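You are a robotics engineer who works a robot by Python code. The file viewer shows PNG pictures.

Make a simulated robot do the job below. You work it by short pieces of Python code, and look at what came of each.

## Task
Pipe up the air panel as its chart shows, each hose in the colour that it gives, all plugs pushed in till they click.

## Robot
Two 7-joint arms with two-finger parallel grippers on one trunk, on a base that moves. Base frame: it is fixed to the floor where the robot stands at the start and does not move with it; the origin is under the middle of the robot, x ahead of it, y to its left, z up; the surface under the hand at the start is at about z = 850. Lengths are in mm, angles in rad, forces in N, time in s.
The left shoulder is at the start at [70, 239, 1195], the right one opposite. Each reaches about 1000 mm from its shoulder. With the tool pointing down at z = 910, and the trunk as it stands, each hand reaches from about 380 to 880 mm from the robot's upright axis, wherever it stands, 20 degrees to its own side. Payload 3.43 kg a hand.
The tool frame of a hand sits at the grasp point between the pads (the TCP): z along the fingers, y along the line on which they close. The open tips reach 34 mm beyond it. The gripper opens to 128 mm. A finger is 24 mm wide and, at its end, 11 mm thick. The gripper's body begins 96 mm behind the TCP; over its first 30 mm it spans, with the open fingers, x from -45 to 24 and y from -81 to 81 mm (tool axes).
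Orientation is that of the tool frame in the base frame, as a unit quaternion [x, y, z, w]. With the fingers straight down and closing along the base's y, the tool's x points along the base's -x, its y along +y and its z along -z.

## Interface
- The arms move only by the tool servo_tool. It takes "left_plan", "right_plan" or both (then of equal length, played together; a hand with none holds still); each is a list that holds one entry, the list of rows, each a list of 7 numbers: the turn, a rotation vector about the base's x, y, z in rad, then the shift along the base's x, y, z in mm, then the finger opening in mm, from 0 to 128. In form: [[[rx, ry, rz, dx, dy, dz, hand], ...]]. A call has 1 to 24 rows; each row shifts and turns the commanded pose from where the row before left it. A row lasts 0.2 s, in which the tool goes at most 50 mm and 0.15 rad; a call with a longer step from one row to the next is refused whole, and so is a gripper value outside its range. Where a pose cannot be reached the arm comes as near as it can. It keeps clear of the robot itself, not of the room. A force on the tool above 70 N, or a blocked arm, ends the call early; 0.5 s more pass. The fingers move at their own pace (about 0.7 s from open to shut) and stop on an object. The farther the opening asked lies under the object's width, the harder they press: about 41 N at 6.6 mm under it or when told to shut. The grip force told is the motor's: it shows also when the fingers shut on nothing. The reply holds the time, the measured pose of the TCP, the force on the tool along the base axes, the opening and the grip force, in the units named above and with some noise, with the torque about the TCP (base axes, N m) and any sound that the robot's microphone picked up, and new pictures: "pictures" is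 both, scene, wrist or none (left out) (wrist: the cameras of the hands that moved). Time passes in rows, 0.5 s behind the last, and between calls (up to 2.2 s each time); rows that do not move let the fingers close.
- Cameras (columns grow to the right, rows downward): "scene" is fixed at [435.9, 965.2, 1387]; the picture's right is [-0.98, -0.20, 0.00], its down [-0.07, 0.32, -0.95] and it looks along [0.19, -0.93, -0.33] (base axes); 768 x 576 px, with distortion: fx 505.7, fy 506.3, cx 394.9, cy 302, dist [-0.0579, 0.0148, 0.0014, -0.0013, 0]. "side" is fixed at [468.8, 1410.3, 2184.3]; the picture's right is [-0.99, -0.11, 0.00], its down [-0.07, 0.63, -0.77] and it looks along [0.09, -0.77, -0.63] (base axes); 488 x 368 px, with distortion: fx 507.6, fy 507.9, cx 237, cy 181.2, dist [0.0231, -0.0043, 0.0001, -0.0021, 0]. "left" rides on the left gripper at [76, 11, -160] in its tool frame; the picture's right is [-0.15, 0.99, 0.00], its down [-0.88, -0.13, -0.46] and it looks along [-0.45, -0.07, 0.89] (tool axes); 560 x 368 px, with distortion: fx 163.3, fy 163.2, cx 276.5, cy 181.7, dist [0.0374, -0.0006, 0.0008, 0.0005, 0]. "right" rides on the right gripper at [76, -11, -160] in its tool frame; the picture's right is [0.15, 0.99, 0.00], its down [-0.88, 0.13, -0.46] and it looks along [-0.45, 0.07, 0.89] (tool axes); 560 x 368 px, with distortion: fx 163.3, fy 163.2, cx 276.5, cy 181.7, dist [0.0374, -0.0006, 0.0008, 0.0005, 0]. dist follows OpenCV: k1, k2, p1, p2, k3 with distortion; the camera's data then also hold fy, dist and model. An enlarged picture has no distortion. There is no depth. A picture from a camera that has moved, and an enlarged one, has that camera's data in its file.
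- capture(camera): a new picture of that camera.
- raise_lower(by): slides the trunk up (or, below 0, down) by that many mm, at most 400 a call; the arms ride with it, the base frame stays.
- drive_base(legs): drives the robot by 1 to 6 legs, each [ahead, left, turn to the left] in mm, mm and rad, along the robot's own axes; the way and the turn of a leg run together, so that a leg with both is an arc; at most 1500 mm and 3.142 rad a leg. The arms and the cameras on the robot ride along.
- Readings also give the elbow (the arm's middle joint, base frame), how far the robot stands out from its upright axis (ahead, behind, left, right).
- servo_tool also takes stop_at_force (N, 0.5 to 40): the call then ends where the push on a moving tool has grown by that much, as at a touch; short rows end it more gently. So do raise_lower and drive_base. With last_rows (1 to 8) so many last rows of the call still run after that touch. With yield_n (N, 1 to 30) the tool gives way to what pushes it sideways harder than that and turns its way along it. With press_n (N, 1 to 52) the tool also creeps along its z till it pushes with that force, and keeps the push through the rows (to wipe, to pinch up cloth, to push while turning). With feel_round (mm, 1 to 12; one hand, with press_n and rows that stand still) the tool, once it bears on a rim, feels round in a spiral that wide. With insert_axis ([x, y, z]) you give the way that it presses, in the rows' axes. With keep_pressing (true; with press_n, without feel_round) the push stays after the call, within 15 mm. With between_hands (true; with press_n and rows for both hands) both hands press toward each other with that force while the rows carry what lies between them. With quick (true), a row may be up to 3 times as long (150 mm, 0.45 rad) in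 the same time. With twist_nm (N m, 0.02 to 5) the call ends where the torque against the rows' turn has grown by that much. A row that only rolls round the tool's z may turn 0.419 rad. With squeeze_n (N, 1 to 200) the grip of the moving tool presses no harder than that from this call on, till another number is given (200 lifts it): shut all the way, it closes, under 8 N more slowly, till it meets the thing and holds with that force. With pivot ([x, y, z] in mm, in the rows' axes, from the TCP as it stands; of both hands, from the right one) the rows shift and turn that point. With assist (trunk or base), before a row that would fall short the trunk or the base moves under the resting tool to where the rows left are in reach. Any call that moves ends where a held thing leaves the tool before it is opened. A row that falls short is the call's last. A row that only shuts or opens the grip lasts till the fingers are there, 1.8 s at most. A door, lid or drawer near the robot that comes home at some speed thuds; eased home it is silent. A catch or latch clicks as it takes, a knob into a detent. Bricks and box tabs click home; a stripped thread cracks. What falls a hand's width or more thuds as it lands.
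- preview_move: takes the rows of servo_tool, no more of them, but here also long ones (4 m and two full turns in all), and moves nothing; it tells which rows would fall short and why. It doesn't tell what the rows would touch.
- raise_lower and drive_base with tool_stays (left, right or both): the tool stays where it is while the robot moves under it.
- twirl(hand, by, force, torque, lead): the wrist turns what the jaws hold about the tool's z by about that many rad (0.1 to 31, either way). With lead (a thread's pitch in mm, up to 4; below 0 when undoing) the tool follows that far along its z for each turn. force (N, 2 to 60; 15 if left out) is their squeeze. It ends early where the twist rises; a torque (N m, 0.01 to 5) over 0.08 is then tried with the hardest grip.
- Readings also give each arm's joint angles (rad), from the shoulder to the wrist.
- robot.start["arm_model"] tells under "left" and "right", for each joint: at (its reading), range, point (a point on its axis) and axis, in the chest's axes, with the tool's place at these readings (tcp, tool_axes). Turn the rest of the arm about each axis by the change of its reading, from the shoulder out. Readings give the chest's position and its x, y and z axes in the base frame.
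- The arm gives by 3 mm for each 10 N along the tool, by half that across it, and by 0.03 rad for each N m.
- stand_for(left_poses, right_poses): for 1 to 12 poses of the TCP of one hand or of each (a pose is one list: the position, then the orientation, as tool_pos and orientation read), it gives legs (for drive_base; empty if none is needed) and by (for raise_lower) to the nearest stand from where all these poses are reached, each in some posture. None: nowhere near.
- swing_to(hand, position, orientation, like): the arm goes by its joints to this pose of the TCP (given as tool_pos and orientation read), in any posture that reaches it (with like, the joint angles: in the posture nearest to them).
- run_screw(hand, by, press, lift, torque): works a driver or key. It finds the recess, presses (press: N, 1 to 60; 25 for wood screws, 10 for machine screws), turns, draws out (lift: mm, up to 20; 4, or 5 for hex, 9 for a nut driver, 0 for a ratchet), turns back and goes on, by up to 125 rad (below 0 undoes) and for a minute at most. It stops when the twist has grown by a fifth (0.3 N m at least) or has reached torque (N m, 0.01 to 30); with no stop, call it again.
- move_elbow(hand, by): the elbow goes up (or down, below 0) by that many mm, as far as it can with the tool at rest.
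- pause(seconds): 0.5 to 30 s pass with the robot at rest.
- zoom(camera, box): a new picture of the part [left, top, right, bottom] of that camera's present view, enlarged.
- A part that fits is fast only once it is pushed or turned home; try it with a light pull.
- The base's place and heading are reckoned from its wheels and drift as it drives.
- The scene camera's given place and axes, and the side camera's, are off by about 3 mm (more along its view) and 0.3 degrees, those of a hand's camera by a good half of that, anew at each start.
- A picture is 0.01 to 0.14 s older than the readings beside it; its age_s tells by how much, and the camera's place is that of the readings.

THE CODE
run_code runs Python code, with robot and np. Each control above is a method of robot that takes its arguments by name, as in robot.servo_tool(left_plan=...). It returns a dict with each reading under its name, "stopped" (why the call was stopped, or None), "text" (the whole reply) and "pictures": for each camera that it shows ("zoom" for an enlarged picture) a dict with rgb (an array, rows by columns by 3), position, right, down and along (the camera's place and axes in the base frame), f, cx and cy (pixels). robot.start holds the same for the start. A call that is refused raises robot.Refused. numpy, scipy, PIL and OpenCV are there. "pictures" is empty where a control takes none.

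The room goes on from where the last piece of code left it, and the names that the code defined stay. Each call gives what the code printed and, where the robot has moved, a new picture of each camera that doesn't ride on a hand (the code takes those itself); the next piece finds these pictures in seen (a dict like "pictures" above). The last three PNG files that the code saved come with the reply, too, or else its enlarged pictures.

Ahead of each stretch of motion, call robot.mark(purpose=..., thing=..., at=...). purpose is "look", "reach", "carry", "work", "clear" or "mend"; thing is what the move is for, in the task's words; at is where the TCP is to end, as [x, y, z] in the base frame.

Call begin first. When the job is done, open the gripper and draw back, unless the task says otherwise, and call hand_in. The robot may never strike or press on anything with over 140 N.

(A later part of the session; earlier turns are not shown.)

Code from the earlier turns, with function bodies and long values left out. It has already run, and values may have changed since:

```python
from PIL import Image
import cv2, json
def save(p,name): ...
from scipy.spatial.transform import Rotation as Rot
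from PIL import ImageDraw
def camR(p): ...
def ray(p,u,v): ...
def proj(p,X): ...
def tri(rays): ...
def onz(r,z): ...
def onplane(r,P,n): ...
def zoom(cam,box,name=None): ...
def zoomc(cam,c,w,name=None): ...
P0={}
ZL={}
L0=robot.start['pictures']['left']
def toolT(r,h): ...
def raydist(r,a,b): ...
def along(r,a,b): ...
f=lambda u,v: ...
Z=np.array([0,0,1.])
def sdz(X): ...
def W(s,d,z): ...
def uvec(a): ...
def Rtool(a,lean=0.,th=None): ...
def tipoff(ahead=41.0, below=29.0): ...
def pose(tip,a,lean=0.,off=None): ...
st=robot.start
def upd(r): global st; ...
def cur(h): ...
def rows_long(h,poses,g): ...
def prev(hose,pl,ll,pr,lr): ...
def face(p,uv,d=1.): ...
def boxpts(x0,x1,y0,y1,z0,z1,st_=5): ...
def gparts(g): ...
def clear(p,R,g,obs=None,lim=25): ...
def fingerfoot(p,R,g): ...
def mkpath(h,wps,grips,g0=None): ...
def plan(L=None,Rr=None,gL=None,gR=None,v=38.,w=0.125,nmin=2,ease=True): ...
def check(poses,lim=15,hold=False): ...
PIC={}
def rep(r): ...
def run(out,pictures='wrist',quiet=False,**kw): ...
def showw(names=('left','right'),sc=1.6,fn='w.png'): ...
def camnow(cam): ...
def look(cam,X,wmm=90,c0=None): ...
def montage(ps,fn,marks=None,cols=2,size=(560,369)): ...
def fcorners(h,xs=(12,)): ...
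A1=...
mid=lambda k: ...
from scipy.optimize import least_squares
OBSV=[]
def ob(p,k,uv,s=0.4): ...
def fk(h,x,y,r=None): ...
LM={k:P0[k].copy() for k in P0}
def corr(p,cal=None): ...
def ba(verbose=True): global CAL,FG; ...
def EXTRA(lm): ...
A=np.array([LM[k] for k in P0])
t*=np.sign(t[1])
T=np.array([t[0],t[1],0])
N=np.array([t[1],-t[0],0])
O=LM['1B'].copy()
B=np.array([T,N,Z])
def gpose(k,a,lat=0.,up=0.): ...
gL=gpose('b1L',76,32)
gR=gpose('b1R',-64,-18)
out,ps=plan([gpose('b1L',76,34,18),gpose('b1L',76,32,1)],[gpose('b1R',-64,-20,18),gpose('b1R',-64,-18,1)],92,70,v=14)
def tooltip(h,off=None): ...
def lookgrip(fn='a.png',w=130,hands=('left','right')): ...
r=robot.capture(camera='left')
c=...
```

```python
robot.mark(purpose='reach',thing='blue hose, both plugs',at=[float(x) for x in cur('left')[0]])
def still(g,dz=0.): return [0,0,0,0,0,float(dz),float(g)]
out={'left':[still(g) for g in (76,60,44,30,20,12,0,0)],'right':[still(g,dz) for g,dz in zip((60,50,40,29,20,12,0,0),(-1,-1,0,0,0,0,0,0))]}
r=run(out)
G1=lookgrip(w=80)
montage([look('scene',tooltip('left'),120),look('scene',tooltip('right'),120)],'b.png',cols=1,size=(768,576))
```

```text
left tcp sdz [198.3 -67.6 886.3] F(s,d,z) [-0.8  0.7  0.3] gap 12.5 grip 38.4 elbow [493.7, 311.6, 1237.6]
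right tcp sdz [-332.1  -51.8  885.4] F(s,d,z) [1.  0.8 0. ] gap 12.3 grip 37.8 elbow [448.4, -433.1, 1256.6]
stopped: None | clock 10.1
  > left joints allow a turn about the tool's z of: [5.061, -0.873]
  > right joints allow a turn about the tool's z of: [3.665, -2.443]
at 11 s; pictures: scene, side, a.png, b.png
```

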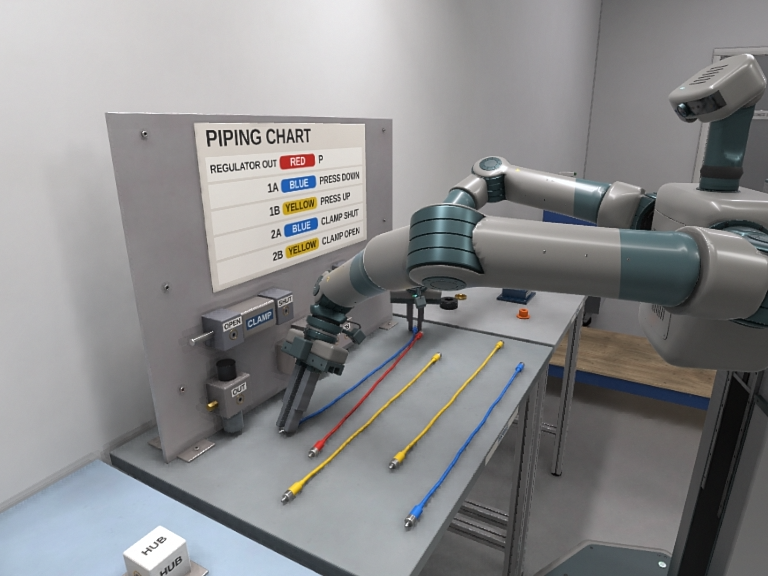

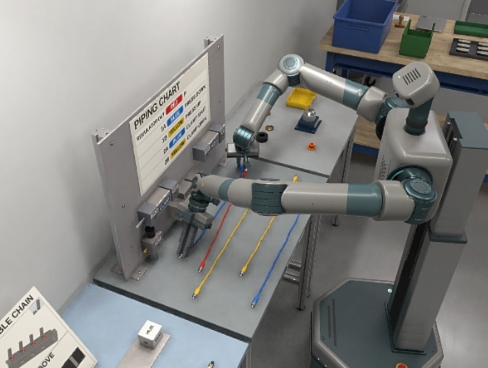

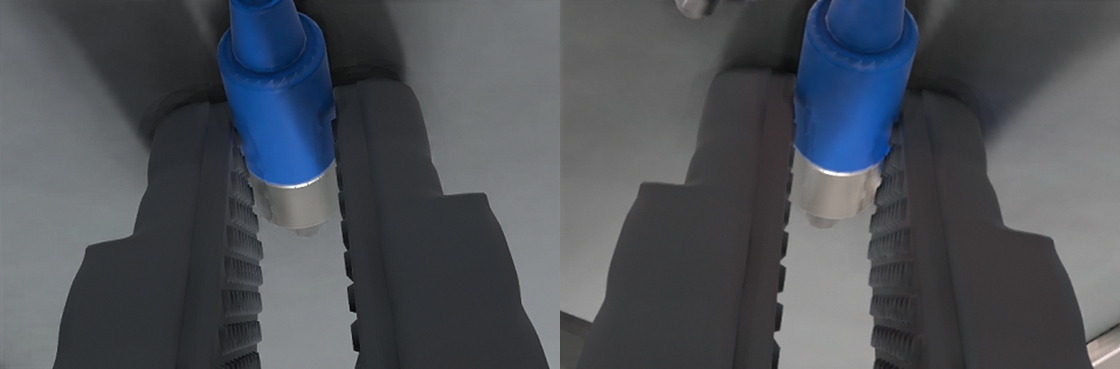

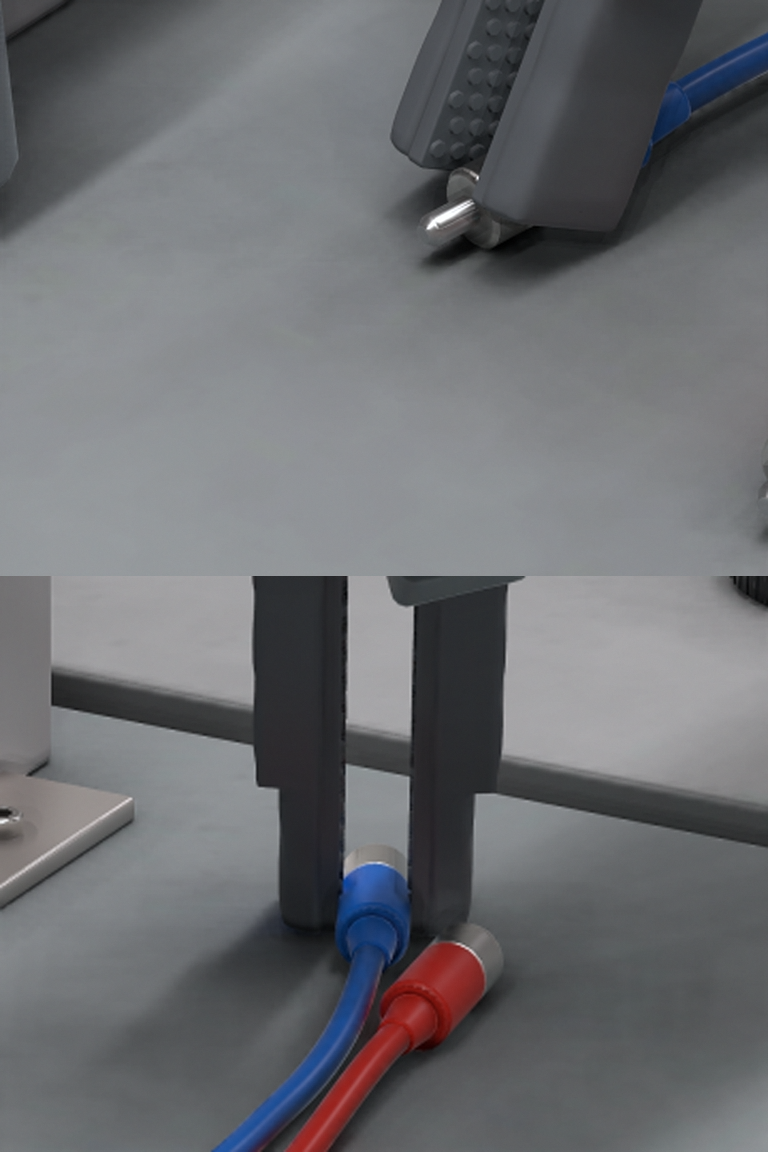

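```python
RT0=Rtool(0); UA=RT0.T@N; UU=RT0.T@Z; UY=np.array([0,1.,0])   # plug axis / up in the tool frame
def plugframe(h,ahead,below,pitch=0.,lat=0.,tool=None):
    p,R=cur(h) if tool is None else tool
    a=np.radians(pitch); ax=R@(UA*np.cos(a)+UU*np.sin(a)); up=R@(UU*np.cos(a)-UA*np.sin(a)); yy=R@UY
    return p+R@(UA*ahead-UU*below+UY*lat),ax,up,yy
RINGS=[(2.4,2.5),(8.6,7.0),(19.3,7.4),(40.3,7.2),(41.2,5.2),(51.2,4.0)]
def overlay(p,fr):
    q=corr(p); im=Image.fromarray(p['rgb']).convert('RGB'); d=ImageDraw.Draw(im); tip,ax,up,yy=fr
    for b,rad in RINGS:
        for a in np.linspace(0,2*np.pi,36,endpoint=False):
            u,v=proj(q,tip-ax*b+rad*(up*np.cos(a)+yy*np.sin(a))); d.point([u,v],fill=(0,255,0)); d.point([u+1,v],fill=(0,255,0))
    u,v=proj(q,tip); d.ellipse([u-2,v-2,u+2,v+2],outline=(255,0,255))
    q=dict(p); q['rgb']=np.array(im); return q
def intool(h,X):
    p,R=cur(h); v=R.T@(X-p); return np.array([v@UA,-v@UU,v[1]])
for h,p,uv in(('left',G1[0],(293,186)),('right',G1[1],(282,174))):
    X=onz(ray(corr(p),*uv),857.2+7.4); print(h,intool(h,X)+[19.3,7.4,0])
sL=look('scene',tooltip('left'),120); print(intool('left',onz(ray(corr(sL),424,234),857.2)))
IH={'left':[41.5,29.1,0,0],'right':[42,28.2,0,0]}
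for h,p,uv in(('left',G1[0],(293,186)),('right',G1[1],(282,174))):
    X=onz(ray(corr(p),*uv),857.2+7.4); v=intool(h,X)+[19.3,7.4,0]; IH[h]=[v[0],v[1],0,0]
montage([overlay(G1[0],plugframe('left',*IH['left'])),overlay(G1[1],plugframe('right',*IH['right']))],'a.png')
montage([overlay(sL,plugframe('left',*IH['left']))],'b.png',cols=1,size=(768,576))
```

```text
left [32.7 29.1 -1.5]
right [28.66 28.2  -0.96]
[33.56 29.1  -1.67]
at 13 s; pictures: a.png, b.png
```

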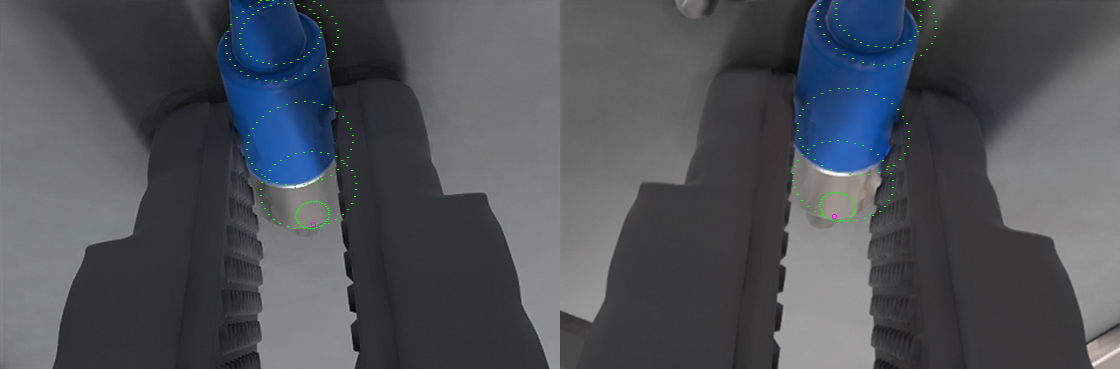

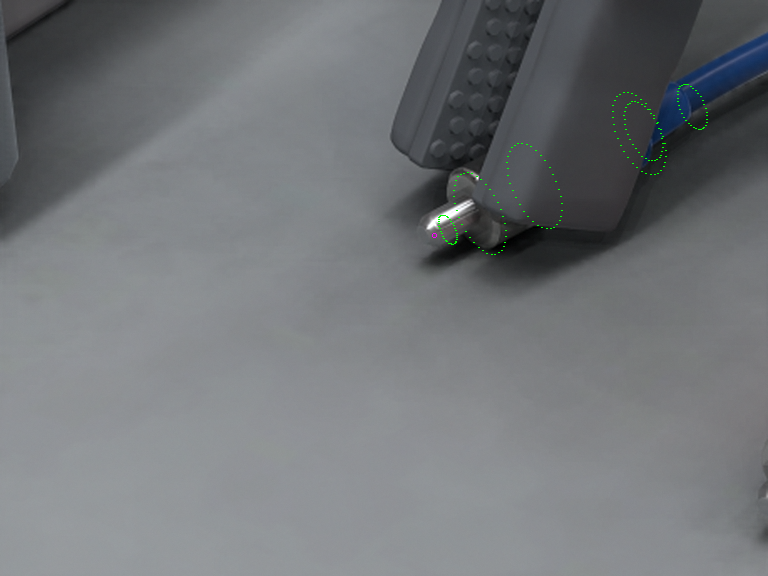

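```python
for h,p,uvs in(('left',G1[0],[(225,100),(334,86)]),('right',G1[1],[(224,72),(348,90)])):
    pt,R=cur(h)
    for uv in uvs:
        X=onplane(ray(corr(p),*uv),pt+R[:,2]*34,R[:,2]); print(h,R.T@(X-pt))
for h,p,uvs,g in(('left',A1[2],[(100,212),(500,156)],92.5),('right',A1[3],[(92,158),(464,212)],70.1)):
    pt,R=p['tool']
    for uv in uvs:
        X=onplane(ray(corr(p),*uv),pt+R[:,2]*34,R[:,2]); print(h,g,R.T@(X-pt))
pl,Rl=cur('left'); pr,Rr=cur('right')
print(clear(pl-8.5*Rl@UA,Rl,22), clear(pr-12.5*Rr@UA+8*Rr@UY,Rr,22), clear(pr+8*Rr@UY,Rr,22))
print(fingerfoot(pr-12.5*Rr@UA+8*Rr@UY,Rr,22).round(0))
```

```text
left [ 9.88 -9.43 34.  ]
left [ 9.7   5.78 34.  ]
right [ 11.1  -10.07  34.  ]
right [11.07  6.69 34.  ]
left 92.5 [ 11.5  -47.15  34.  ]
left 92.5 [11.51 47.14 34.  ]
right 70.1 [ 11.58 -36.21  34.  ]
right 70.1 [11.24 36.19 34.  ]
[('body', 'man', 23.4), ('body', 'clamp', 19.1)] [('body', 'press', 15.5), ('wrist', 'press', 24.5)] [('body', 'press', 10.1), ('wrist', 'press', 19.0)]
[[-333.  -67.  850.]
 [-352.  -58.  862.]
 [-328.  -57.  850.]
 [-347.  -48.  862.]
 [-318.  -37.  850.]
 [-337.  -28.  862.]
 [-313.  -27.  850.]
 [-332.  -18.  862.]]
at 13 s; pictures: none, as the robot has not moved
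```

```python
def row(dp,g,rv=(0,0,0)): return [float(x) for x in list(rv)+list(dp)+[g]]
bl=-8.5*Rl@UA; br=-12.5*Rr@UA; sr=7*Rr@UY; bl[2]=0; br[2]=0.5; sr[2]=0.3
z3=np.zeros(3)
robot.mark(purpose='mend',thing='blue hose, grip further back on both plugs',at=[float(x) for x in pl+bl])
out={'left':[row(z3,0),row(z3,23),row(z3,23),row(bl/2,23),row(bl/2,23),row(z3,23),row(z3,0),row(z3,0)],
     'right':[row(sr,0),row(z3,23),row(z3,23),row(br/2,23),row(br/2,23),row(z3,23),row(z3,0),row(z3,0)]}
r=run(out)
IH={h:[42.5,cur(h)[0][2]-857.2,0,-1.4] for h in('left','right')}
RINGS=[(2.4,2.5),(10,7.0),(20.7,7.4),(41.7,7.2),(42.4,5.2),(52.4,4.0)]
G1=lookgrip(w=80); sL=look('scene',tooltip('left'),120)
montage([overlay(G1[0],plugframe('left',*IH['left'])),overlay(G1[1],plugframe('right',*IH['right']))],'a.png')
montage([overlay(sL,plugframe('left',*IH['left']))],'b.png',cols=1,size=(768,576))
```

```text
left tcp sdz [190.5 -68.4 885.3] F(s,d,z) [-0.2 -0.6 -0.2] gap 12.5 grip 40.8 elbow [493.3, 309.6, 1238.2]
right tcp sdz [-318.4  -50.5  886. ] F(s,d,z) [0.4 0.5 1.8] gap 12.3 grip 40.9 elbow [454.2, -425.2, 1256.7]
stopped: None | clock 15.7
  > left joints allow a turn about the tool's z of: [5.061, -0.873]
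  > right joints allow a turn about the tool's z of: [3.665, -2.443]
at 16 s; pictures: scene, side, a.png, b.png
```

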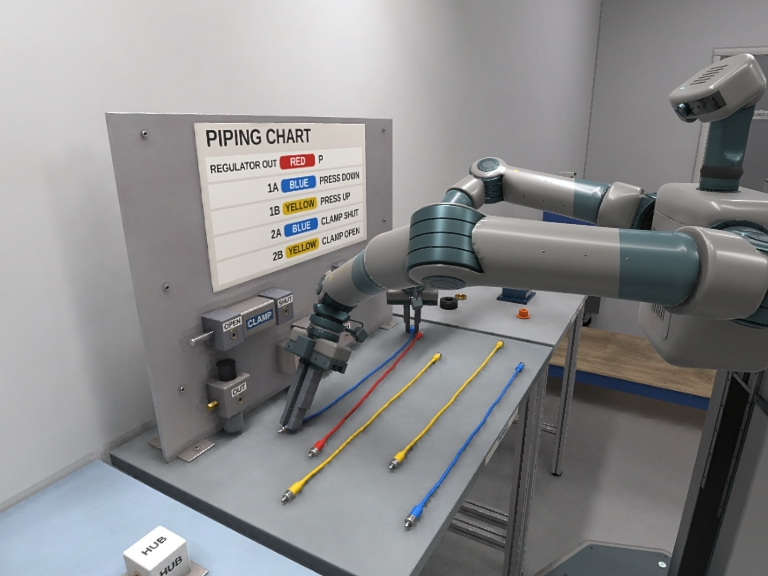

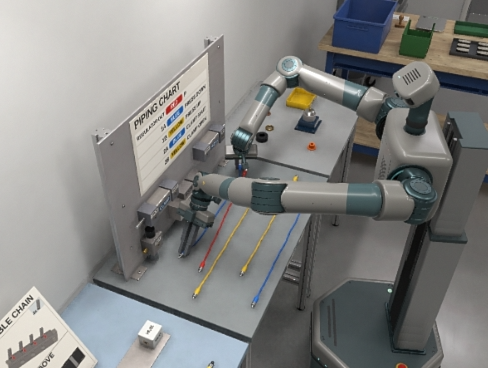

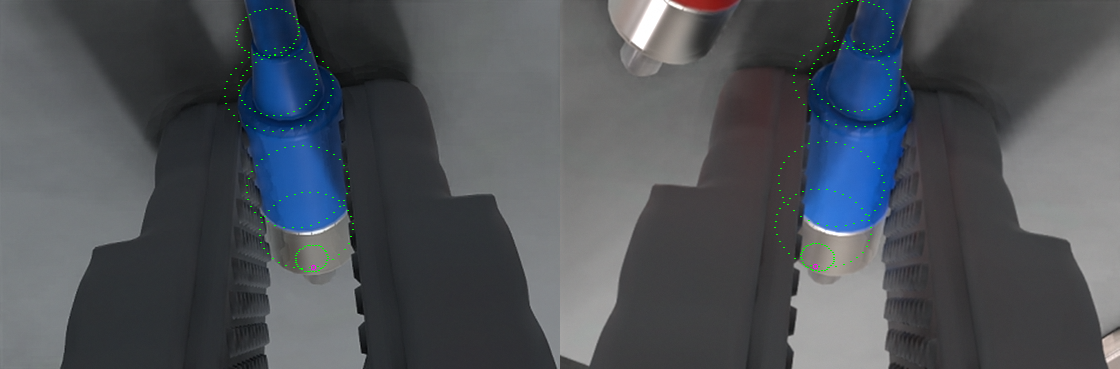

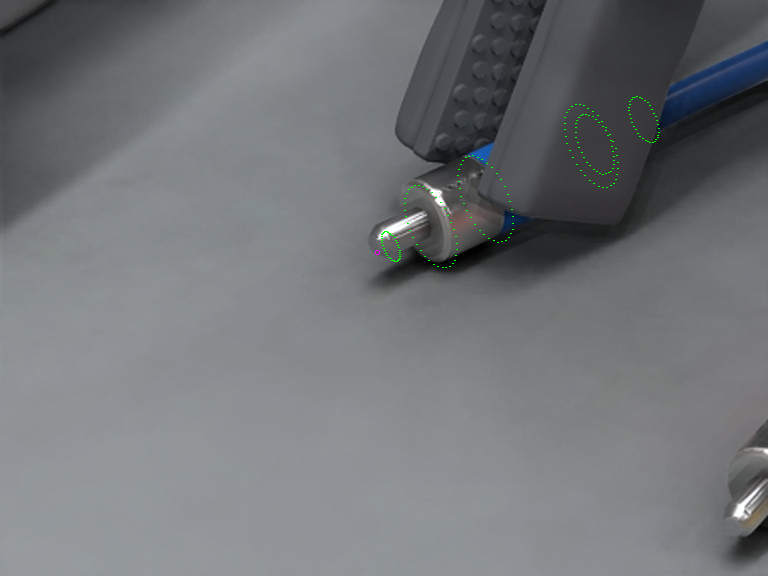

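```python
IH={'left':[42.5,27.3,0,-0.3],'right':[42.3,28.6,0,0.5]}
def hoff(h): a=IH[h]; return UA*a[0]-UU*a[1]+UY*a[3]
def hp(h,s,d,z,a=0.,lean=0.,pitch=None):
    R=Rtool(a,lean); pt=IH[h][2] if pitch is None else pitch
    R=R@Rot.from_rotvec(np.cross(UU,UA)*np.radians(pt)).as_matrix()   # undo the plug's pitch in the hand
    return W(s,d,z)-R@hoff(h),R
PS={k:sdz(LM[k]) for k in P0}
def at(h,port,d,lean,ds=0.,dz=0.,a=0.): return hp(h,PS[port][0]+ds,PS[port][1]+d,PS[port][2]+dz,a,lean)
L=[hp('left',226,-90,905,72),hp('left',200,-110,1010,50,3),at('left','SHUT',-60,7,14,0,10),at('left','SHUT',-12,8)]
Rr_=[hp('right',-345,-68,905,-62),hp('right',-230,-110,970,-45,-3),at('right','2A',-60,-7,-25,5,-8),at('right','2A',-12,-8)]
out,ps=plan(L,Rr_,0,0,v=32); print(len(out['left'])); check(ps,14)
for (p,R,_),(q,Q,_) in zip(ps['left'],ps['right']):
    print(round(np.linalg.norm(p+R@(hoff('left')-UA*52)-q-Q@(hoff('right')-UA*52))),end=' ')
pv=robot.preview_move(left_plan=[out['left']],right_plan=[out['right']]); print(pv['text'])
if pv.get('every row is in reach') is not None or 'every row is in reach' in pv['text']:
    robot.mark(purpose='carry',thing='blue hose to 2A and CLAMP SHUT',at=[float(x) for x in Rr_[-1][0]])
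    r=run(out); showw()
```

```text
15
489 480 467 442 410 377 348 319 290 264 242 226 214 207 204 every row is in reach
left tcp sdz [ 127.1  -51.6 1077.8] F(s,d,z) [ 0.7  0.7 -1. ] gap 12.5 grip 41.2 elbow [432.0, 439.3, 1315.9]
right tcp sdz [-44.7 -55.3 953.4] F(s,d,z) [ 0.6 -0.9 -1. ] gap 12.3 grip 40.8 elbow [481.1, -314.6, 1282.1]
stopped: None | clock 20.1
  > left joints allow a turn about the tool's z of: [3.665, -2.269]
  > right joints allow a turn about the tool's z of: [5.061, -1.92]
at 20 s; pictures: scene, side, w.png
```

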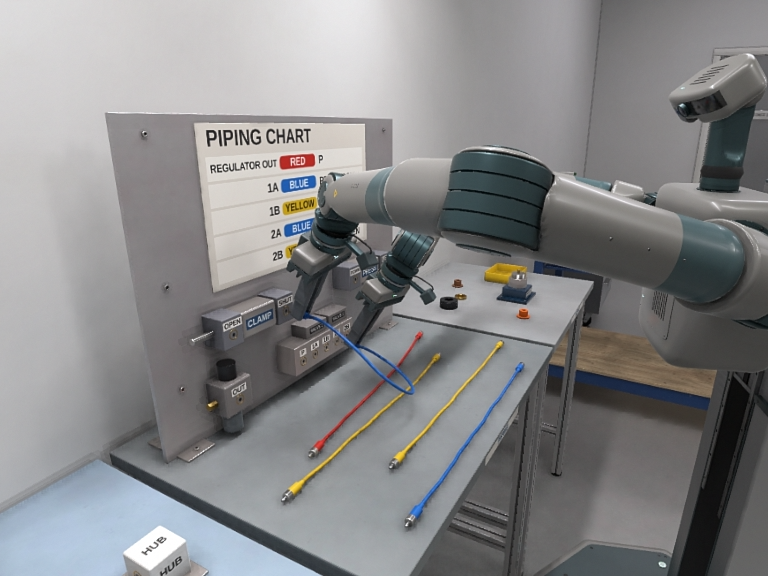

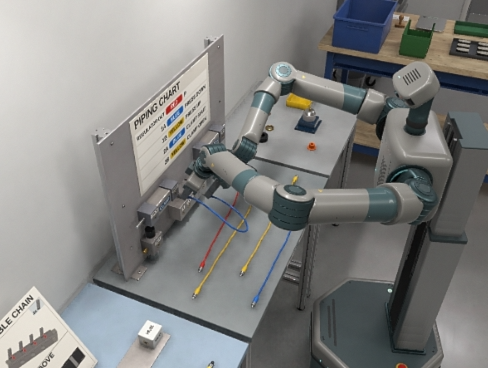

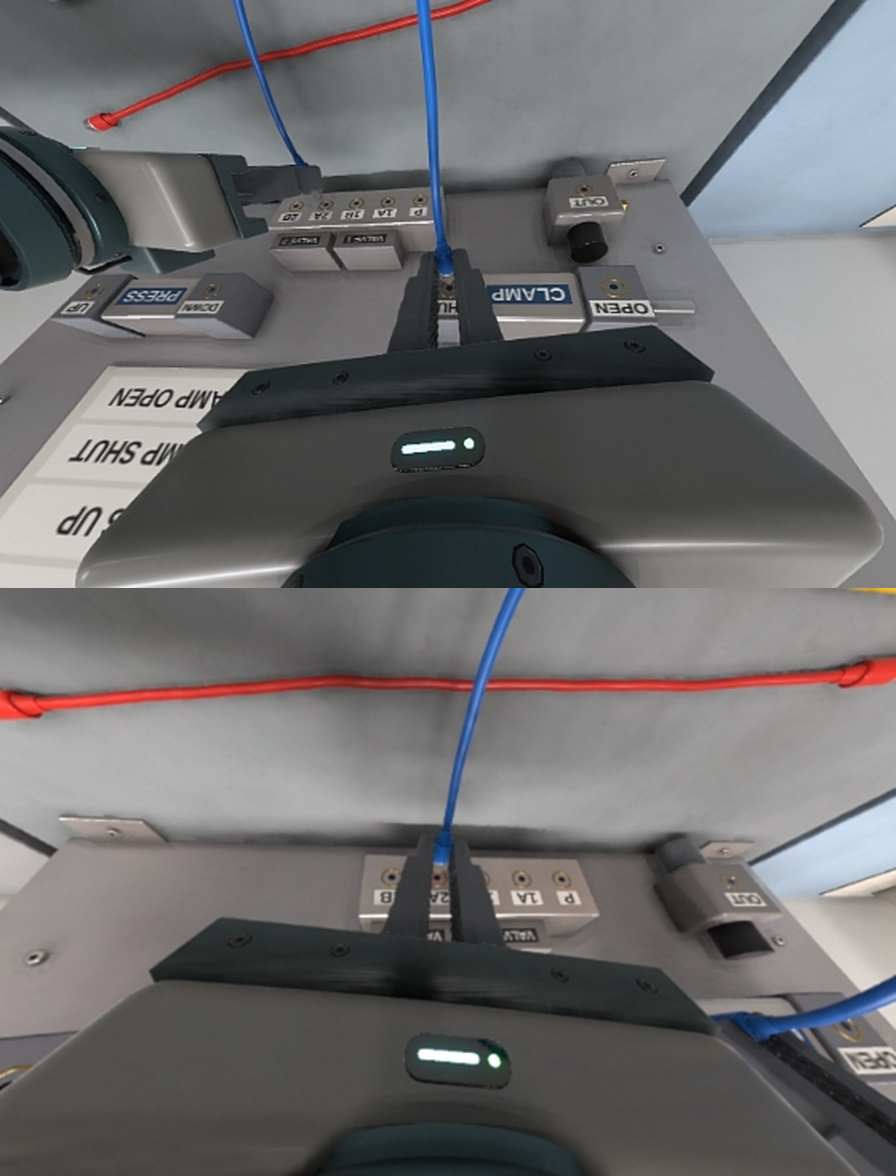

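```python
def tipW(h): p,R=cur(h); return p+R@hoff(h)
def marked(p,pts,col=(255,255,0)):
    q=corr(p); im=Image.fromarray(p['rgb']).convert('RGB'); d=ImageDraw.Draw(im)
    for X in pts:
        u,v=proj(q,X); d.line([u-4,v,u+4,v],fill=col); d.line([u,v-4,u,v+4],fill=col)
    q=dict(p); q['rgb']=np.array(im); return q
def inspect(pairs,w=60,ws=90,cams=('scene',)):
    V={}
    for h,port in pairs:
        V[h]=look(h,tipW(h),w)
        for c in cams: V[h,c]=look(c,tipW(h),ws)
        print(h,port,'tip-port (s,d,z)',(B@(tipW(h)-LM[port])).round(1),'axis',(B@plugframe(h,*IH[h])[1]).round(3))
    montage([marked(overlay(V[h],plugframe(h,*IH[h])),[LM[k] for k in P0]) for h,_ in pairs],'a.png',cols=len(pairs))
    for c,fn,sz in (('scene','b.png',(768,576)),('side','c.png',(488,372))):
        if c in cams: montage([marked(overlay(V[h,c],plugframe(h,*IH[h])),[LM[k] for k in P0]) for h,_ in pairs],fn,cols=1 if c=='scene' else len(pairs),size=sz)
    return V
V=inspect([('left','SHUT'),('right','2A')],cams=('scene','side'))
```

```text
left SHUT tip-port (s,d,z) [ 1.4 -9.2  0.6] axis [ 0.  1. -0.]
right 2A tip-port (s,d,z) [ -0.2 -12.9  -0.1] axis [-0.  1.  0.]
at 20 s; pictures: a.png, b.png, c.png
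```

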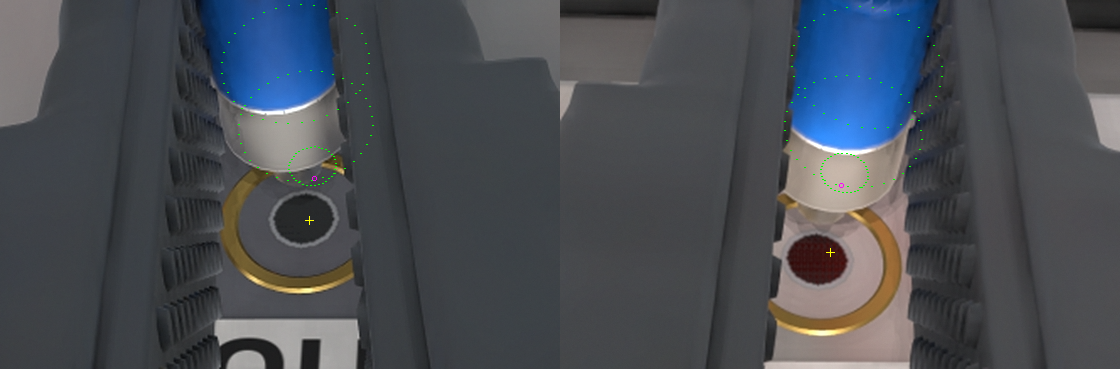

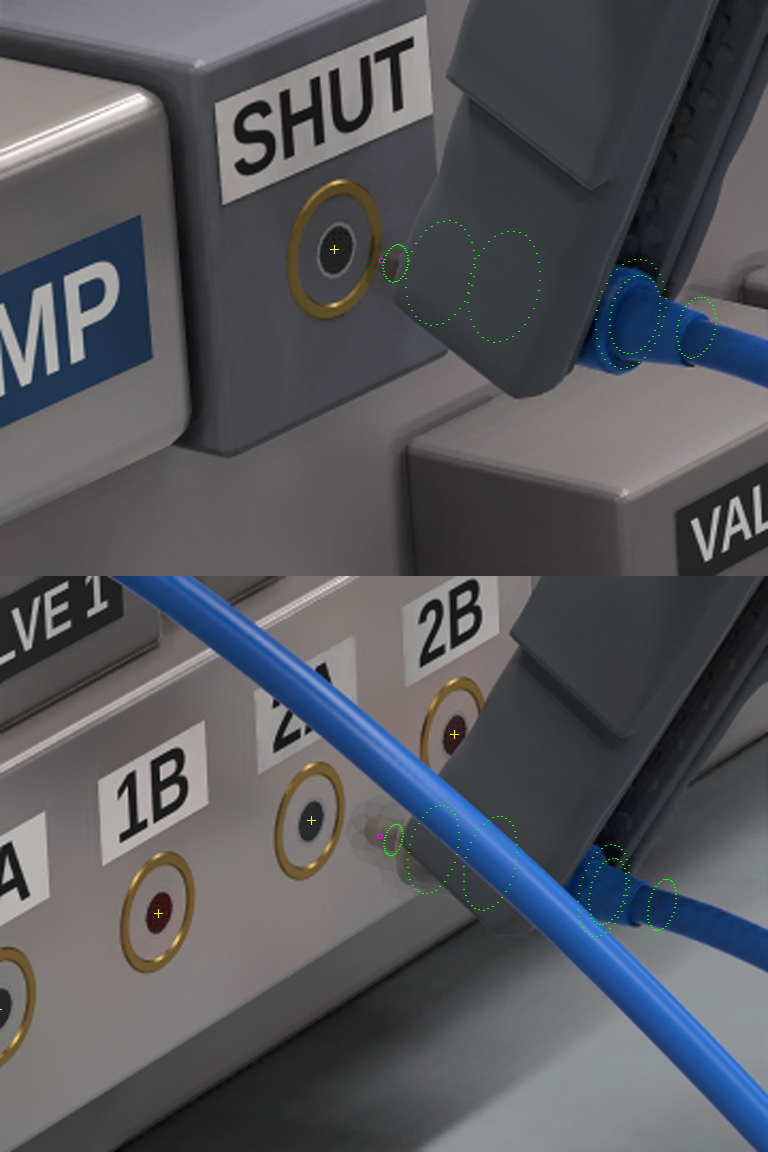

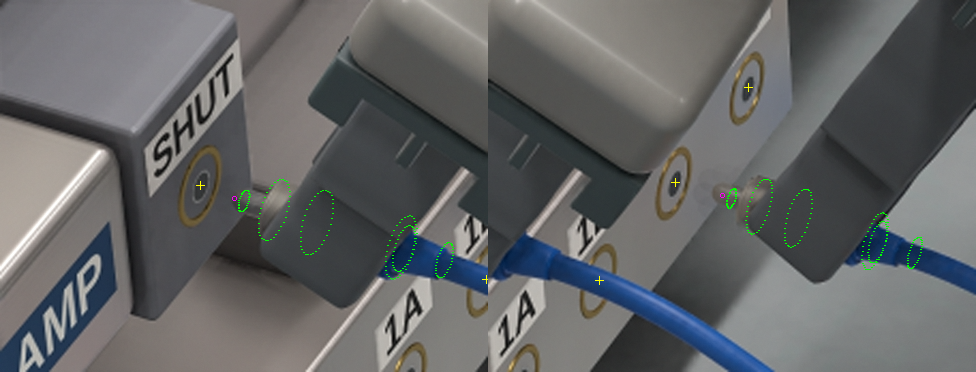

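```python
def fitplug(h,cons,verbose=True):
    ang=np.linspace(0,2*np.pi,120)
    def res(x):
        tip,ax,up,yy=plugframe(h,*x[:4]); r=[]
        if True:
            ax2=ax+yy*np.radians(x[4]); 
        for c in cons:
            q=corr(c[1]); sc=((tip-q['position'])@q['along'])/q['f']; s=0.3 if q['cam'] in('left','right') else 1.0
            if c[0]=='pt': r+=list((proj(q,tip-ax2*c[2])-c[3])*sc/s/1.5)
            else:
                P=proj(q,tip-ax2*c[2]+c[3]*(np.outer(np.cos(ang),up)+np.outer(np.sin(ang),yy)))
                for uv in c[4]:
                    a=P[:-1];b=P[1:];tt=np.clip(((uv-a)*(b-a)).sum(1)/((b-a)**2).sum(1),0,1)
                    r.append(np.linalg.norm(a+tt[:,None]*(b-a)-uv,axis=1).min()*sc/s)
        r+=[(x[0]-IH[h][0])/2,x[4]/1.5,x[2]/10]
        return np.array(r)
    best=min((least_squares(res,np.r_[IH[h],0]+[0,db,0,0,0],loss='soft_l1') for db in(0,-3)),key=lambda s:s.cost)
    if verbose: print(h,'fit',best.x.round(2),'res',best.fun.round(1))
    return list(best.x[:4])
cL_=[('ring',V['left'],20.7,7.4,[(218,92),(270,112),(333,84)]),('ring',V['left'],10,7.0,[(226,148),(283,171),(338,150)]),('pt',V['left'],2.4,(296,164)),
     ('pt',V['left','scene'],52.4,(692,343)),('pt',V['left','side'],2.4,(243,200)),('pt',V['left','side'],52.4,(433,257))]
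cR_=[('ring',V['right'],20.7,7.4,[(232,131),(285,151),(345,122)]),('ring',V['right'],10,7.0,[(226,187),(277,210),(340,170)]),('pt',V['right'],2.4,(263,202)),
     ('pt',V['right','scene'],52.4,(638,336)),('pt',V['right','scene'],2.4,(377,254)),('pt',V['right','side'],2.4,(235,194)),('pt',V['right','side'],52.4,(411,251))]
IH['left']=fitplug('left',cL_); IH['right']=fitplug('right',cR_)
def portseen(p,uv,port):
    X=onplane(ray(corr(p),*uv),LM[port],N); print(port,'seen-model',(B@(X-LM[port])).round(1)); return X
xs=portseen(V['left'],(304,219),'SHUT'); x2=portseen(V['right'],(257,259),'2A')
V2=inspect([('left','SHUT'),('right','2A')],w=100,ws=70)
```

```text
left fit [44.31 29.33  2.35 -2.23 -0.04] res [ 0.5  0.1  0.3  0.7  0.5  0.1 -0.4 -0.5  0.5  0.4 -0.2 -0.1  1.5  1.1  0.9 -0.   0.2]
right fit [46.87 27.99  2.47 -1.03  0.62] res [ 0.7  0.8  1.3  1.5  0.2  0.7  0.3 -0.6  0.6 -0.6 -0.2 -0.1 -0.9 -0.9  0.3 -0.3  2.3  0.4  0.2]
SHUT seen-model [-0.7  0.  -0.2]
2A seen-model [-1.5  0.   0.9]
left SHUT tip-port (s,d,z) [-0.8 -7.4 -1.2] axis [0.01 1.   0.04]
right 2A tip-port (s,d,z) [-1.9 -8.4  0.3] axis [-0.01  1.    0.05]
at 20 s; pictures: a.png, b.png
```

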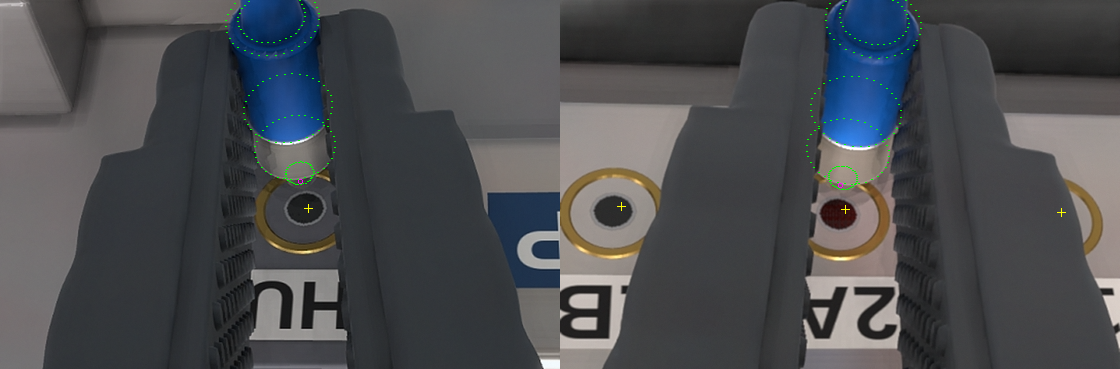

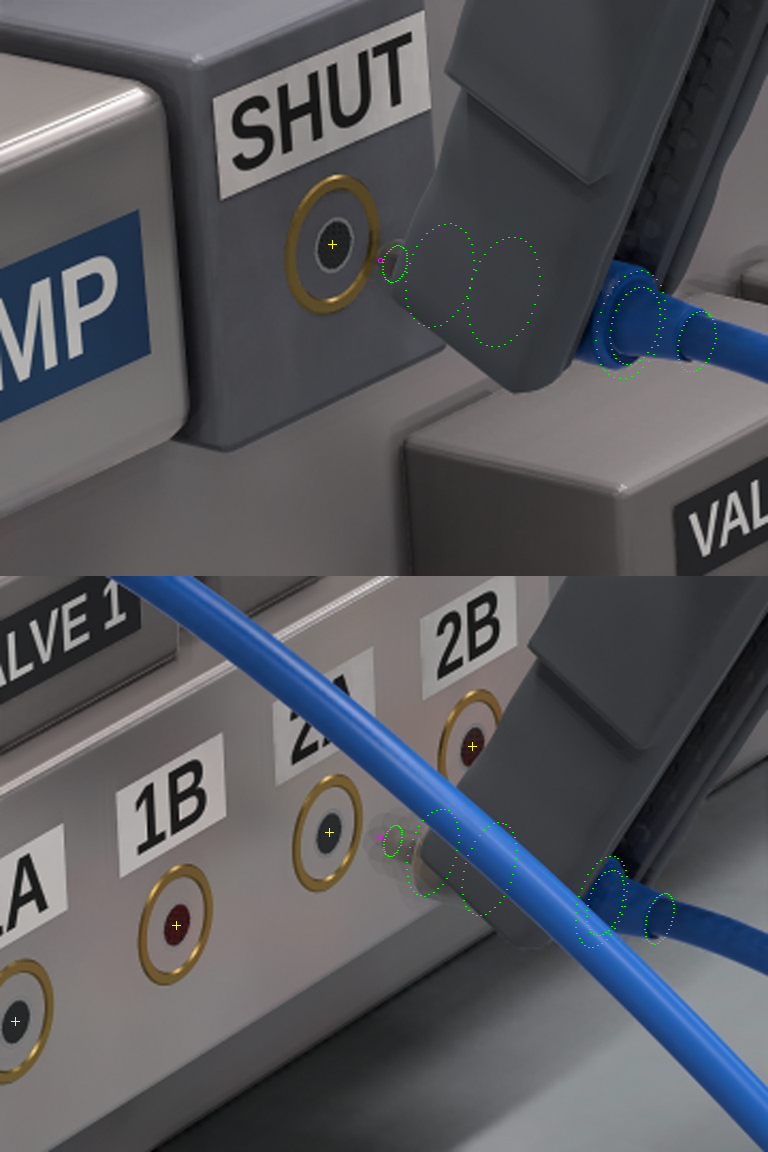

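```python
G2=lookgrip(w=80,fn='c.png')
montage([G1[0],G1[1],G2[0],G2[1]],'a.png')
```

```text
at 20 s; pictures: c.png, a.png
```

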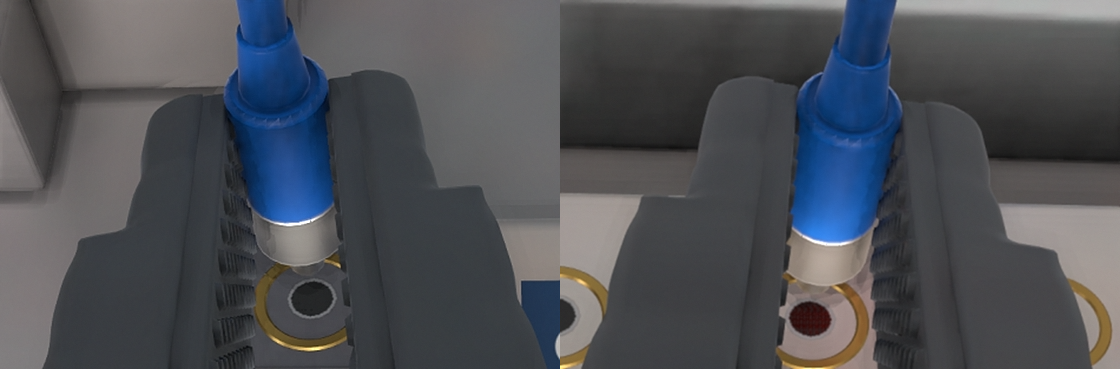

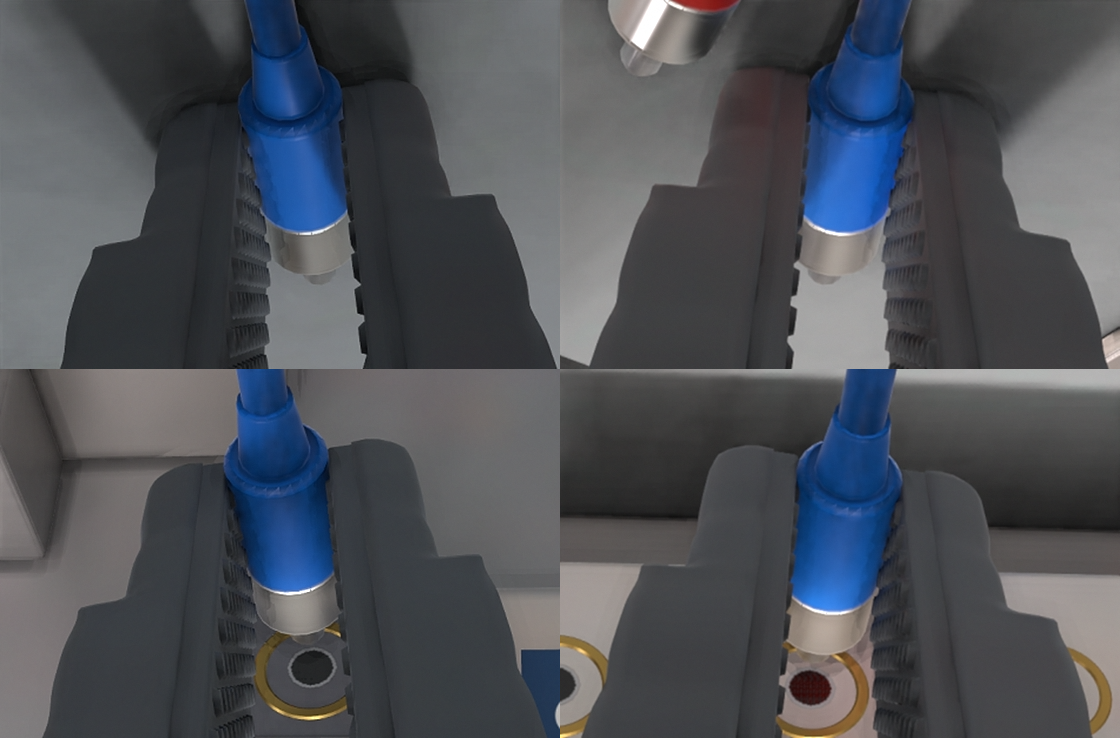

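```python
for nm,p in [('A1l',A1[2]),('G1l',G1[0]),('G2l',G2[0]),('A1r',A1[3]),('G1r',G1[1]),('G2r',G2[1]),('ZL',ZL['rL'])]:
    pt,R=p['tool']; print(nm,R.T@(p['position']-pt),(R.T@p['along']*1000).round(0),(R.T@p['right']*1000).round(0),p['f'],p['cx'],p['cy'])
for h in('left','right'):
    pt,R=cur(h); p=PIC[h]; print(h,R.T@(p['position']-pt),(R.T@p['along']*1000).round(0))
    p=robot.start['pictures'][h]; pt,R=toolT(robot.start,h); print(h,'start',R.T@(p['position']-pt),(R.T@p['along']*1000).round(0))
```

```text
A1l [  75.99   12.47 -160.  ] [-452.  -66.  890.] [-147.  989.   -1.] 875.0 293.6 316.8
G1l [  74.12   12.74 -161.81] [-452.  -68.  890.] [-148.  989.    1.] 1488.1 285.9 320.1
G2l [  76.04   10.3  -161.54] [-453.  -65.  889.] [-146.  989.   -2.] 1493.7 272.1 312.0
A1r [  75.62  -10.82 -160.85] [-451.   68.  890.] [145. 989.  -2.] 1035.0 274.2 344.9
G1r [  75.18   -9.66 -161.91] [-449.   65.  891.] [146. 989.   1.] 1491.8 292.9 313.0
G2r [  74.12  -11.46 -161.39] [-453.   67.  889.] [147. 989.   0.] 1486.1 281.3 323.0
ZL [  74.98   11.25 -162.1 ] [-449.  -66.  891.] [-147.  989.   -1.] 2292.7 188.7 796.0
left [  76.04   10.3  -161.54] [-453.  -65.  889.]
left start [  74.98   11.25 -162.1 ] [-449.  -66.  891.]
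right [  74.12  -11.46 -161.39] [-453.   67.  889.]
right start [  74.52  -11.5  -161.25] [-452.   67.  889.]
at 20 s; pictures: none, as the robot has not moved
```

```python
MOUNT={}
for h,pp in(('left',[A1[2],G1[0],G2[0],ZL['rL'],G1[0]]),('right',[A1[3],G1[1],G2[1],dict(robot.start['pictures']['right'],tool=toolT(robot.start,'right'))])):
    pos=np.mean([p['tool'][1].T@(p['position']-p['tool'][0]) for p in pp],0)
    Rm=Rot.from_matrix([p['tool'][1].T@camR(p).T for p in pp]).mean().as_matrix(); MOUNT[h]=(pos,Rm); print(h,pos)
def toolfromcam(h,p):
    Rc=Rot.from_matrix(camR(p).T).as_matrix(); R=Rc@MOUNT[h][1].T; return np.array(p['position'])-R@MOUNT[h][0],R
CT={}
def sync():
    for h in('left','right'): CT[h]=toolfromcam(h,camnow(h))
def cur(h): return CT[h]
def upd(r):
    global st
    st=r; sync(); return r
def fk(h,x,y): return ('F',cur(h),st[h+'_finger_gap']/2,x,y,h)
sync()
tA={'left':toolfromcam('left',A1[2]),'right':toolfromcam('right',A1[3])}; t0=toolfromcam('left',L0)
for i,(p,k,uv,s_) in enumerate(OBSV):
    if p['cam'] in('left','right'): p['tool']=toolfromcam(p['cam'],p)
    if isinstance(k,tuple): OBSV[i]=(p,(k[0],t0 if k[2]>60 else tA[k[5]])+k[2:],uv,s_)
for p in list(V.values())+list(V2.values())+G1+G2:
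    if p['cam'] in('left','right'): p['tool']=toolfromcam(p['cam'],p)
def darkc(p,X,rmm=6.5,ring=True):
    """centre of the gold ring of a port (ellipse fit), or None"""
    q=corr(p); rgb=p['rgb'].astype(float); H,Wd,_=rgb.shape
    vv,uu=np.mgrid[:H,:Wd]; D=np.stack([(uu-q['cx'])/q['f'],(vv-q['cy'])/q['f'],np.ones_like(uu)],-1)@camR(q)
    tt=((X-q['position'])@N)/(D@N); Pw=q['position']+D*tt[...,None]-X; s_=Pw@T; z_=Pw[...,2]
    hsv=cv2.cvtColor(p['rgb'].astype(np.uint8),cv2.COLOR_RGB2HSV)
    m=(hsv[...,0]>14)&(hsv[...,0]<32)&(hsv[...,1]>85)&(np.hypot(s_,z_)<13)&(np.hypot(s_,z_)>5)
    if m.sum()<60: return None
    a,b=s_[m],z_[m]
    f=least_squares(lambda x:np.r_[np.hypot(a-x[0],b-x[1])-x[2],(x[2]-RR)*np.sqrt(len(a))*2],[0,0,RR],loss='soft_l1',f_scale=1.)
    cov=len(set((np.degrees(np.arctan2(b-f.x[1],a-f.x[0]))//20).astype(int)))/18
    return X+T*f.x[0]+Z*f.x[1],f.x,cov,np.hypot(a-f.x[0],b-f.x[1]).mean()
RR=8.8
cl=camnow('left'); cr=camnow('right'); tiles=[]
for h,c0 in(('left',cl),('right',cr)):
    for k in P0:
        p=look(h,LM[k],50,c0); d=darkc(p,LM[k])
        if d is not None and d[2]>0.6:
            print(h,k,d[1].round(1),round(d[2],2),round(d[3],2)); ob(p,k,proj(corr(p),d[0]),0.4)
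s=ba()
for k in P0: print(k,sdz(LM[k]).round(1))
print(sdz(LM['rLt']))
```

```text
left [  75.05   11.9  -161.45]
right [  74.86  -10.86 -161.35]
left P [-0.7  0.   8.5] 1.0 8.46
left 1A [-0.7  0.1  8.5] 1.0 8.45
left 1B [-0.7  0.3  8.5] 1.0 8.45
left 2A [-0.4  0.3  8.5] 1.0 8.43
left 2B [-0.2  0.3  8.5] 1.0 8.42
left OPEN [-0.2  0.   8.5] 1.0 8.51
left SHUT [-0.7  0.1  8.5] 0.67 8.42
left DOWN [-0.4  0.1  8.5] 1.0 8.43
left UP [0.2 0.2 8.4] 1.0 8.4
left OUT [-0.4 -0.5  8.5] 1.0 8.51
right P [-1.7  0.9  8.5] 1.0 8.46
right 1A [-1.8  0.9  8.5] 1.0 8.46
right 2A [-1.5  1.1  8.4] 0.67 8.36
right 2B [-1.5  1.   8.4] 0.94 8.39
right OPEN [-0.4  0.8  8.6] 0.67 8.54
right OUT [-1.4  0.5  8.5] 1.0 8.5
rms 0.4823028804870859 {'scene': [-4.2, 4.3, -1.3, 2.1, -0.9, 1.5], 'side': [-2.5, 0.7, -0.7, -1.1, -2.1, -1.6], 'left': [1.6, -3.7, -1.2, -1.7, 0.2, -4.3], 'right': [-0.9, 0.4, 4.7, 0.5, 1.7, -1.9]} [11.55 34.05  1.  ]
('left', 'b1Lb', array([-1.1, -0.3]))
P [ 79.5   0.2 923.9]
1A [ 39.5   0.3 923.9]
1B [ -0.5   0.3 923.9]
2A [-40.8   0.5 923.9]
2B [-80.9   0.7 923.9]
OPEN [ 258.    -0.3 1049.1]
SHUT [ 121.4    0.2 1049.1]
DOWN [-122.9    0.6 1049.1]
UP [-258.6    0.9 1049.1]
OUT [260.2  -0.3 924. ]
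[ 259.85 -151.5   855.7 ]
at 20 s; pictures: 134_zoom.png, 135_zoom.png, 136_zoom.png
```

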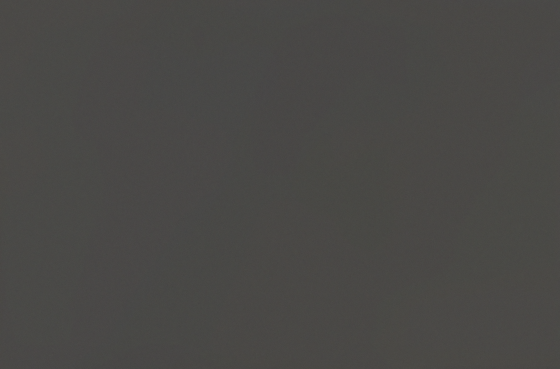

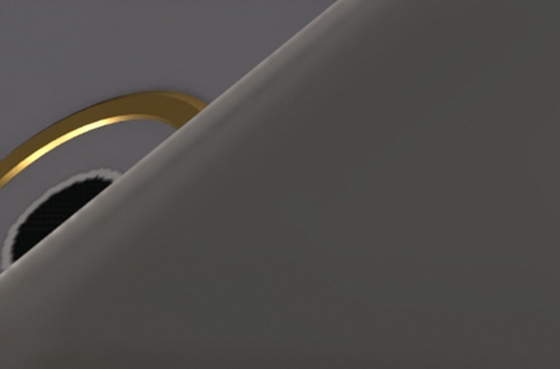

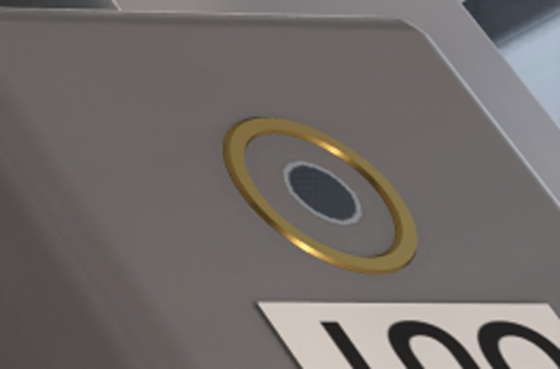

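```python
RR=8.45
A=np.array([LM[k] for k in P0]); c=A[:,:2].mean(0); t=np.linalg.svd(A[:,:2]-c)[2][0]; t*=np.sign(t[1])
T=np.array([t[0],t[1],0]);N=np.array([t[1],-t[0],0]);O=LM['1B'].copy();O[2]=0;B=np.array([T,N,Z]); PS={k:sdz(LM[k]) for k in P0}
IH={'left':[43,28.5,0,-1],'right':[43,28.5,0,0]}
IH['left']=fitplug('left',cL_); IH['right']=fitplug('right',cR_)
xs=portseen(V['left'],(304,219),'SHUT'); x2=portseen(V['right'],(257,259),'2A')
V2=inspect([('left','SHUT'),('right','2A')],w=80,ws=70)
for h in('left','right'): print(h,B@(cur(h)[0]-toolT(st,h)[0]))
```

```text
left fit [44.51 30.17  2.23 -0.33 -0.01] res [ 0.6  0.   0.3  0.7  0.5  0.1 -0.4 -0.5  0.5  0.5 -0.1  0.1  1.5  1.3  0.8 -0.   0.2]
right fit [45.43 30.15  2.06 -0.05  0.71] res [ 0.6  0.7  1.3  1.6  0.2  0.7  0.3 -0.7  0.6 -0.5 -0.2  0.1 -0.7 -0.4  0.4  0.1  1.2  0.5  0.2]
SHUT seen-model [-0.1  0.  -0.4]
2A seen-model [-0.1 -0.   0.4]
left SHUT tip-port (s,d,z) [-0.1 -7.9 -1.1] axis [0.01 1.   0.04]
right 2A tip-port (s,d,z) [-0.6 -9.4  0.5] axis [-0.01  1.    0.04]
left [-1.29 -0.71  0.  ]
right [-0.65  0.81  0.61]
at 20 s; pictures: a.png, b.png
```

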